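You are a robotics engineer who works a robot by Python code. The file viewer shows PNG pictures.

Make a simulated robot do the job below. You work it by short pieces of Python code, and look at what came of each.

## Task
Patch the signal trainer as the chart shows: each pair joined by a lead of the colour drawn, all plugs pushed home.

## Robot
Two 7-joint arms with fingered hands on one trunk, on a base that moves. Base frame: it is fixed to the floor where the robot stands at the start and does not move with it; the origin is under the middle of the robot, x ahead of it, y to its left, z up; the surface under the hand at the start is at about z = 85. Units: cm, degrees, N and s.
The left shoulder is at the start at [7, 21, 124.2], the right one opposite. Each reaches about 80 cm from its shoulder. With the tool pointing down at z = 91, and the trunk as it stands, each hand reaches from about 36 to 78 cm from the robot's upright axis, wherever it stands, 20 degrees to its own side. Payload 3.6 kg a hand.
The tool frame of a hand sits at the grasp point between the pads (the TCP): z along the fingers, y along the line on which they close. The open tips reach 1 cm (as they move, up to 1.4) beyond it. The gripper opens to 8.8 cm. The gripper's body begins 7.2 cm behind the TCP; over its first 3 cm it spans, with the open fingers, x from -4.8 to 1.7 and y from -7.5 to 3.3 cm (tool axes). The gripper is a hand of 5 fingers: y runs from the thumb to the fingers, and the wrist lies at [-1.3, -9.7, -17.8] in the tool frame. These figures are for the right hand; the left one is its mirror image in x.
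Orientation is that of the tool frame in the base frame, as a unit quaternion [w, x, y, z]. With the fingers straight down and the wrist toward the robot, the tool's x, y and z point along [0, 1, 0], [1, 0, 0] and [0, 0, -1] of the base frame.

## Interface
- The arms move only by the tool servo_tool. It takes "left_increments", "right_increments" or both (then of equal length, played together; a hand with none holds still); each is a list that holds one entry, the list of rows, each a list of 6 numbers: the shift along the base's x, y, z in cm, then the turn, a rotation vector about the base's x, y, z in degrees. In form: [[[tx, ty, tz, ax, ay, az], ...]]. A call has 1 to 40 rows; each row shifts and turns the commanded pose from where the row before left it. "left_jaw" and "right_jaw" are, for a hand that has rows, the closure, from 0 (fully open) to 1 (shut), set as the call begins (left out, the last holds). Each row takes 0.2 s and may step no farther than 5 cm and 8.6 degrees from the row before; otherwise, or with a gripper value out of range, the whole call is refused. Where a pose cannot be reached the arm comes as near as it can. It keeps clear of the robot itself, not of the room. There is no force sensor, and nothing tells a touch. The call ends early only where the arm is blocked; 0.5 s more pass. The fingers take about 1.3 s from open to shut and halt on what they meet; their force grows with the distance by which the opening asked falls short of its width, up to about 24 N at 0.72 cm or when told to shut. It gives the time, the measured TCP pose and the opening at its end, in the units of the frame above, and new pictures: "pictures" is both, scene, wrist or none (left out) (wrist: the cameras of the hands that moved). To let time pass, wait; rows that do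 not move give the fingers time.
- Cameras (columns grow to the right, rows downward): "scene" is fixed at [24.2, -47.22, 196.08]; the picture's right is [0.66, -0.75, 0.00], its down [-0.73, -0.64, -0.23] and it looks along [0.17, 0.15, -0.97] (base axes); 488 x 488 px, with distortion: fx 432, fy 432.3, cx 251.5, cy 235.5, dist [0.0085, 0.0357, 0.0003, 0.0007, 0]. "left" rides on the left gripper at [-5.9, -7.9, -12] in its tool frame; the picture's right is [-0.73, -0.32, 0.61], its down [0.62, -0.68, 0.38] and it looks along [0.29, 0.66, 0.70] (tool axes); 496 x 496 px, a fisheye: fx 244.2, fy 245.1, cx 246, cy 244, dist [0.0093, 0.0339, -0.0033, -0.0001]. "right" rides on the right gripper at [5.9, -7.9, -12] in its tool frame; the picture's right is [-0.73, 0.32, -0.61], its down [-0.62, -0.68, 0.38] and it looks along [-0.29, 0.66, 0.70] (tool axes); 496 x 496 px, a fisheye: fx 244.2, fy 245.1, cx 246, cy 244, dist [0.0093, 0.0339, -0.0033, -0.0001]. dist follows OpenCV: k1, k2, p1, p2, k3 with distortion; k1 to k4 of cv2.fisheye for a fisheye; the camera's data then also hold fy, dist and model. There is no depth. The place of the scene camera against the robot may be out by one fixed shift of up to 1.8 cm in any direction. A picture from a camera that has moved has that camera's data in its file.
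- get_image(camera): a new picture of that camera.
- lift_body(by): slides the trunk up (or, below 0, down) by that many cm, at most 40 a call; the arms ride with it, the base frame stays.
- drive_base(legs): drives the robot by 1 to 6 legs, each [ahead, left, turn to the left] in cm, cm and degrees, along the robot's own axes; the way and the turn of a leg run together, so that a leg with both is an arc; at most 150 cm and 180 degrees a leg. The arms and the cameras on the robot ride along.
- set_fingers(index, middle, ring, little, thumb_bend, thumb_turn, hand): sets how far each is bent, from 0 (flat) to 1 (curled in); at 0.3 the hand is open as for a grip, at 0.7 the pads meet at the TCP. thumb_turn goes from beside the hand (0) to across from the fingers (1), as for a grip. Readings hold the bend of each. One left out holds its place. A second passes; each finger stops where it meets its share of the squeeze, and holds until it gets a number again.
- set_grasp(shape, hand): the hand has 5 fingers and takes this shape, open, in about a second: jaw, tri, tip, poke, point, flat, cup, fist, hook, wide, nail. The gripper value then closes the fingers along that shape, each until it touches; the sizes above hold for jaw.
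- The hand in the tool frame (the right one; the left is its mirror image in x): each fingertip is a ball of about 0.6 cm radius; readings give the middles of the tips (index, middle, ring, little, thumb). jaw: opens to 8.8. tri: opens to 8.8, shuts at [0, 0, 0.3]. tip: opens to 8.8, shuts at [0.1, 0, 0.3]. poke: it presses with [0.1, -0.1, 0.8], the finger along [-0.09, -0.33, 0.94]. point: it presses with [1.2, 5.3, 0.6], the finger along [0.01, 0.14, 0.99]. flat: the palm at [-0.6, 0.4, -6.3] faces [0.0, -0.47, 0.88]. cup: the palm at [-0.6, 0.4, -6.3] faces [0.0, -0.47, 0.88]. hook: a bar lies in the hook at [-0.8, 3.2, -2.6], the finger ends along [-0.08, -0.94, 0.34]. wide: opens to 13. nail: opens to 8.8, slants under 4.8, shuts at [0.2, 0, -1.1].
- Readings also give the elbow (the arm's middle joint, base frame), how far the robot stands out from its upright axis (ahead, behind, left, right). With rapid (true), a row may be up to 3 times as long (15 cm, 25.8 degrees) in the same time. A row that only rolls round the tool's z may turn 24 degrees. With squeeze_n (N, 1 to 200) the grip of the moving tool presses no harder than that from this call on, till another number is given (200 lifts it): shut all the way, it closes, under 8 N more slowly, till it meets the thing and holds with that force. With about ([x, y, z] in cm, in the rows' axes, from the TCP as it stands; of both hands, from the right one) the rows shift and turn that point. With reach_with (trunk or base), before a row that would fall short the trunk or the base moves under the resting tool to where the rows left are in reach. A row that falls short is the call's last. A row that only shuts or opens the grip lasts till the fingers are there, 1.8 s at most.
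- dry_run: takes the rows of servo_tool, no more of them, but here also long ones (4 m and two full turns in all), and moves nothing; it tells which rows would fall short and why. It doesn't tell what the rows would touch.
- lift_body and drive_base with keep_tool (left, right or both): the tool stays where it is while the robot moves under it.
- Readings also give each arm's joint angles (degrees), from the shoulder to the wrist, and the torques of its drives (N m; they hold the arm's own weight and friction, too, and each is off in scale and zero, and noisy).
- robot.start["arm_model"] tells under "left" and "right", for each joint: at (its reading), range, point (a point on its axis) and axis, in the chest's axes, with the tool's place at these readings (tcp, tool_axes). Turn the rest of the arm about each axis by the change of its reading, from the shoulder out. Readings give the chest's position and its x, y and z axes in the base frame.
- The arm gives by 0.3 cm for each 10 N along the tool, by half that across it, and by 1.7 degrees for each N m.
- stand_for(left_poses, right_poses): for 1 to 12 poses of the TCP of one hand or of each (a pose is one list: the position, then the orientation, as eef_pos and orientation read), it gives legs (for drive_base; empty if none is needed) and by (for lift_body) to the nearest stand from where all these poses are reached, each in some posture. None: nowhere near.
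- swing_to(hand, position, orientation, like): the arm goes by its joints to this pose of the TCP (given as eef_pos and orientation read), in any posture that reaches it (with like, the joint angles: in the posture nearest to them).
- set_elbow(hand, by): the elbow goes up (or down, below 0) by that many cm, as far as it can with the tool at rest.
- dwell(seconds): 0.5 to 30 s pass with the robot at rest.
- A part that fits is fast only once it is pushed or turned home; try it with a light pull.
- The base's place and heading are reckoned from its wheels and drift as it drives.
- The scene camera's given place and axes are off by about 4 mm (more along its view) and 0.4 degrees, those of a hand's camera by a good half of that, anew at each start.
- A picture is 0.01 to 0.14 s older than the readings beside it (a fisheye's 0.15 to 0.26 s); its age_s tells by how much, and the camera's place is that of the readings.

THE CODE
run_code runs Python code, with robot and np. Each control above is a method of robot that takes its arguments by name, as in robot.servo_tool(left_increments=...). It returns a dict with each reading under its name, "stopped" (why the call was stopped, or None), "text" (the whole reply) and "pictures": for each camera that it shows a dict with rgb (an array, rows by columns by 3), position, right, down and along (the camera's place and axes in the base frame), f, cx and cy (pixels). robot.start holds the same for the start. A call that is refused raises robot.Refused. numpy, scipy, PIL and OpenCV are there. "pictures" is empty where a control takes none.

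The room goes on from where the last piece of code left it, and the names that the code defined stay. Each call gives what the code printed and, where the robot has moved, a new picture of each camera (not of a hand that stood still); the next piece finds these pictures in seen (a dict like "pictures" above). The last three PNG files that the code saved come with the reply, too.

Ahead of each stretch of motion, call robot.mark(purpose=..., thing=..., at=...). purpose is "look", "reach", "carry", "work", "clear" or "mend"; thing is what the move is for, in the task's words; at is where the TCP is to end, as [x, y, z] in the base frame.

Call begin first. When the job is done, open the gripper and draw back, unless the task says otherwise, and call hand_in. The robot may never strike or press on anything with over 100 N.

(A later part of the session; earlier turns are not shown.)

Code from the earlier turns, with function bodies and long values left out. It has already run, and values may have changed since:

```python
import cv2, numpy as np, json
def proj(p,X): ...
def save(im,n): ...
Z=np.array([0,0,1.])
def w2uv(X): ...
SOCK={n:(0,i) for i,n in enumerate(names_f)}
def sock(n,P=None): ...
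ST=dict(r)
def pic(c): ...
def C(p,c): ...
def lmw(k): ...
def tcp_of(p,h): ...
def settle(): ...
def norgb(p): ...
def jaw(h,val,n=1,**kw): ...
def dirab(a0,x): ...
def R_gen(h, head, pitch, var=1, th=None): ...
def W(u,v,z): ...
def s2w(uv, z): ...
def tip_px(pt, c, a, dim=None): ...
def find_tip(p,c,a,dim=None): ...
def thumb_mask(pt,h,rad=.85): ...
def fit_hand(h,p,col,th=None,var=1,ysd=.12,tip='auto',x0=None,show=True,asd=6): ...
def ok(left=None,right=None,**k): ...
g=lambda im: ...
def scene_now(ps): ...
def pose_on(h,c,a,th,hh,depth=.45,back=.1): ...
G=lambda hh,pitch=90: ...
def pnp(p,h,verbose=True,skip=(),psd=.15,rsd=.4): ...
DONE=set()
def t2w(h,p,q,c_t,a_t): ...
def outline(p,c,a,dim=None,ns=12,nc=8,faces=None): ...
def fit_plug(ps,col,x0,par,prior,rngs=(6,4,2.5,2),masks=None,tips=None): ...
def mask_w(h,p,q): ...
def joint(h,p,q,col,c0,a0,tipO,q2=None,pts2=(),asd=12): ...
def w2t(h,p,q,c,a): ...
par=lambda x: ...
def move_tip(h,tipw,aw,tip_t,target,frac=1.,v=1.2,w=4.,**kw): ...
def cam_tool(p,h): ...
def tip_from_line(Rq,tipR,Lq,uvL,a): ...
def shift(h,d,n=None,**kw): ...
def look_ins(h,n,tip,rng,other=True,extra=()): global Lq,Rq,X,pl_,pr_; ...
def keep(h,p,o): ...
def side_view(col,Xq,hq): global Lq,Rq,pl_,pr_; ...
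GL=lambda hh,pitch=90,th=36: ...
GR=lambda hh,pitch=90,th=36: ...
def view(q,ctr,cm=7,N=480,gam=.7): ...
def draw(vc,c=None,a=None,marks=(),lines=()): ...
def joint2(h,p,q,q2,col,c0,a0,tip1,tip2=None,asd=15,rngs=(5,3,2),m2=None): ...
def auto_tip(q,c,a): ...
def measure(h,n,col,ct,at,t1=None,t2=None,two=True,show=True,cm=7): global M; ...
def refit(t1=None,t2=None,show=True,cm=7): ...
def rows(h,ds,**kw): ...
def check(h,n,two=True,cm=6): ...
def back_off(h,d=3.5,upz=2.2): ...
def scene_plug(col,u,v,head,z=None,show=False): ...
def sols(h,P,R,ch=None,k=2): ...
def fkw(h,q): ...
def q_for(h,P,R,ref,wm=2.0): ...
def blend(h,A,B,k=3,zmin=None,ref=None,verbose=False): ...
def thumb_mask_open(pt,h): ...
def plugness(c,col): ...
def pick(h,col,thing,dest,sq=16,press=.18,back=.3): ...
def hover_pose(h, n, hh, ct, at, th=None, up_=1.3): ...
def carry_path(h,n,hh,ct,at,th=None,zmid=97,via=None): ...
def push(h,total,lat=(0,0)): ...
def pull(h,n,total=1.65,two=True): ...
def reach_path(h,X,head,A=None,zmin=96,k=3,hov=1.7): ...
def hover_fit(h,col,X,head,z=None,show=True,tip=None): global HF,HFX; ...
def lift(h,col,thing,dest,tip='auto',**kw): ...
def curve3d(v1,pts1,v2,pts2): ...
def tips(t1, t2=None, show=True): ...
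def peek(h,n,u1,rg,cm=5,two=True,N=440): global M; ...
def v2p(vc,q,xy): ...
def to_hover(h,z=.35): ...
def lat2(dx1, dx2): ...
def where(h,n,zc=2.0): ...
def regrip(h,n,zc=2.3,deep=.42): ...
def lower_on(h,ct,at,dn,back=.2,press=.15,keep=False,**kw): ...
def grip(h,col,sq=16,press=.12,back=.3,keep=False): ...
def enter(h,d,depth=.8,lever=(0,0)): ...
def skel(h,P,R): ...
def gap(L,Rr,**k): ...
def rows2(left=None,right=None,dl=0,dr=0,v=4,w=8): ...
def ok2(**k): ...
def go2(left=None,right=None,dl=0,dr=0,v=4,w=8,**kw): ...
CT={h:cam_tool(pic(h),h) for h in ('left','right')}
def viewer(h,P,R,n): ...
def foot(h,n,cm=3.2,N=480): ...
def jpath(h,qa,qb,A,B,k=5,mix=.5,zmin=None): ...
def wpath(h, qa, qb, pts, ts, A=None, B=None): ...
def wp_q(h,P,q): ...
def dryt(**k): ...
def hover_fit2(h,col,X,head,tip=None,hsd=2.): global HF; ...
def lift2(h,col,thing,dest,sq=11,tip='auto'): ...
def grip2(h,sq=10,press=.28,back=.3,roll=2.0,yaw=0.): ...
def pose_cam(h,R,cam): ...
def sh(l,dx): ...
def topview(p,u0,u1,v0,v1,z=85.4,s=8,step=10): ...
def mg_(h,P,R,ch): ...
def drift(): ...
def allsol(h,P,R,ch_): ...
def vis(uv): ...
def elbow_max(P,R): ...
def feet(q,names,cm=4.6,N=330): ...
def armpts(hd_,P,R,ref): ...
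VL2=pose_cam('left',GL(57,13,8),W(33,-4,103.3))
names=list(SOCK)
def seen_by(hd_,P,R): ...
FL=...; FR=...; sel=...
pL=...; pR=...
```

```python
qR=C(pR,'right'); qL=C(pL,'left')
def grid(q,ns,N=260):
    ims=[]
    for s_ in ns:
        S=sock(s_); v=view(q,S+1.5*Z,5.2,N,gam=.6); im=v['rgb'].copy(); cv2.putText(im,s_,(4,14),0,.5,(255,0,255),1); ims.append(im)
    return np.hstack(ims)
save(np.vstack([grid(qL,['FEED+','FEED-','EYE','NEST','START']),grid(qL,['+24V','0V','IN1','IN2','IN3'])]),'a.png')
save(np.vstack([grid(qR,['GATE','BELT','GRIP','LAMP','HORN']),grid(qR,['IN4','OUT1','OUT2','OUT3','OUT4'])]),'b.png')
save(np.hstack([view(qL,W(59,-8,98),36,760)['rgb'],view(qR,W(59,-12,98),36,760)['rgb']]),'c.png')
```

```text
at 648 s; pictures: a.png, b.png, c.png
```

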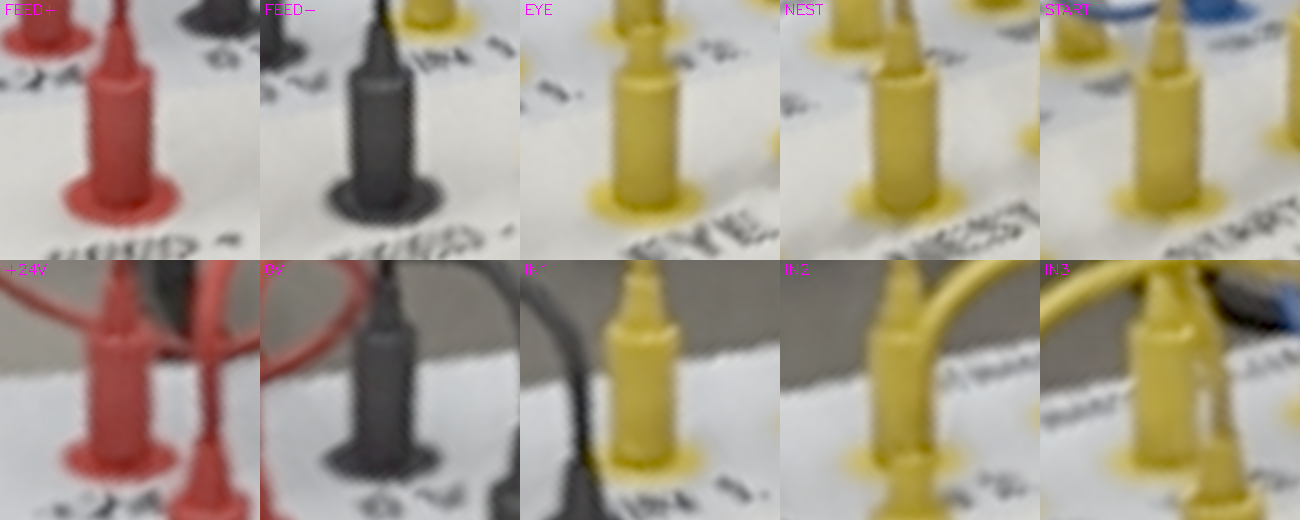

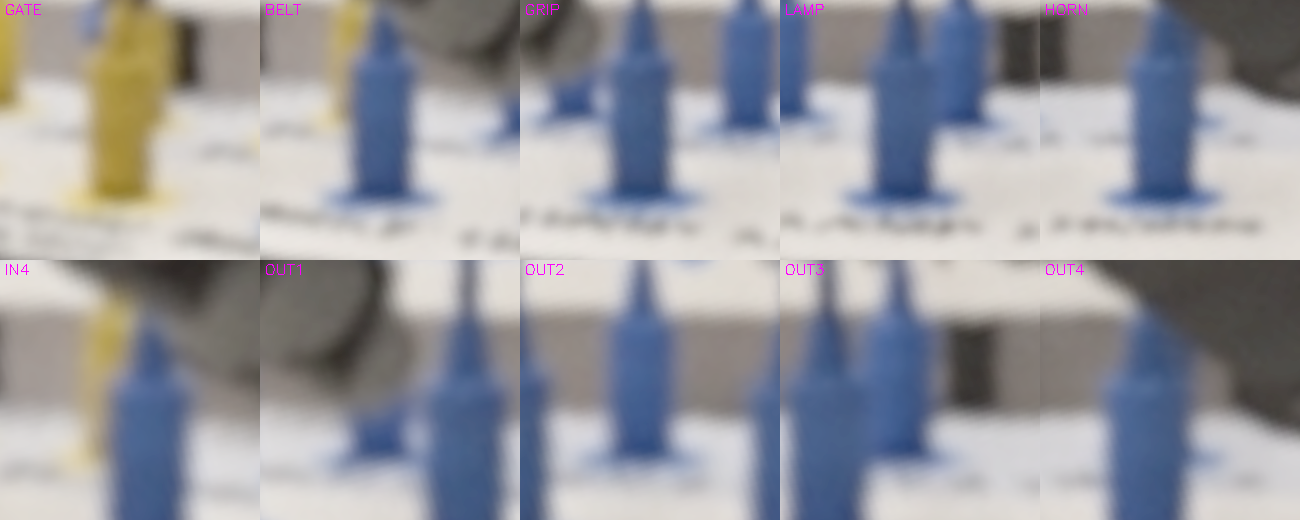

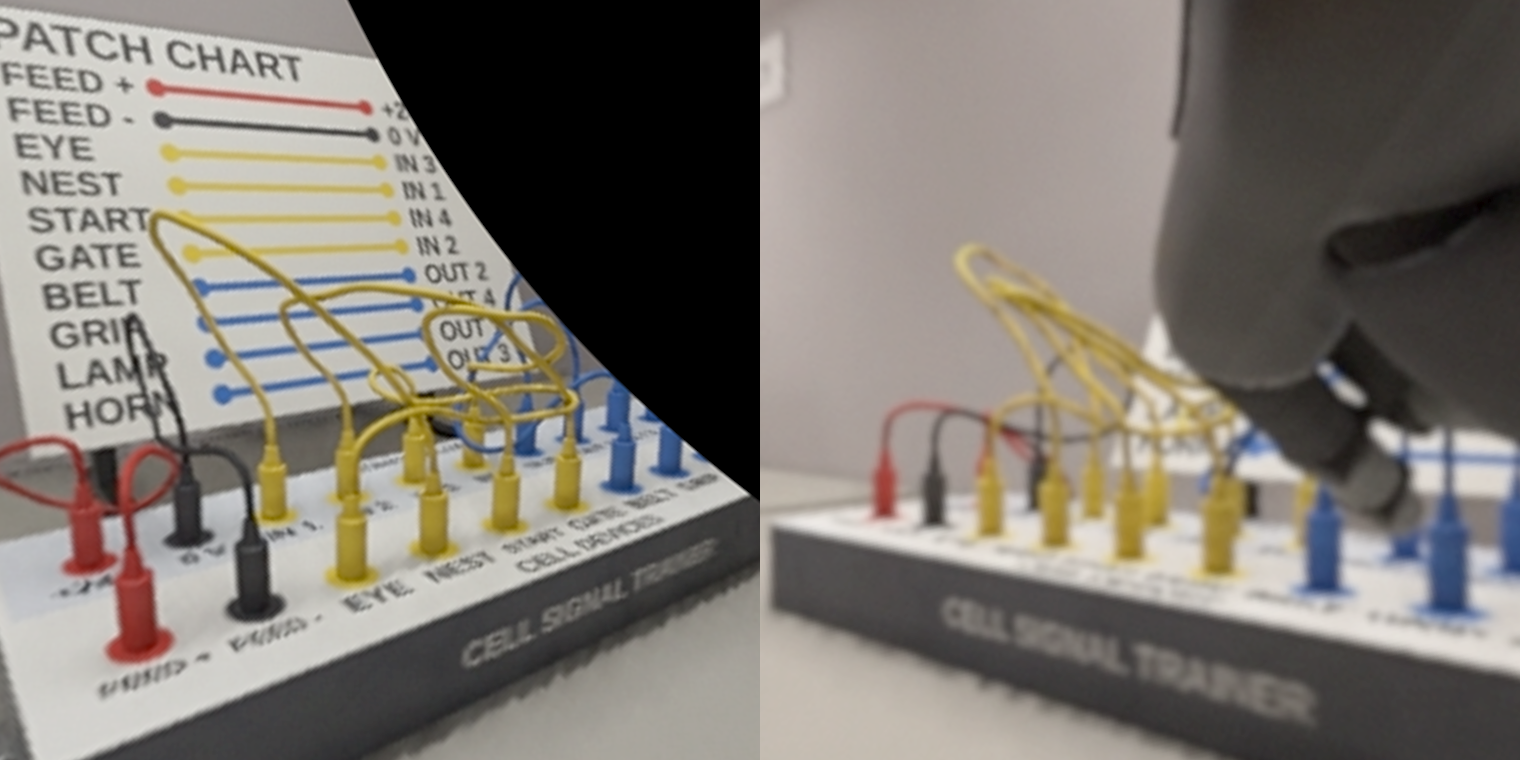

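Request:
hand_in()

```text
Handed in.
```

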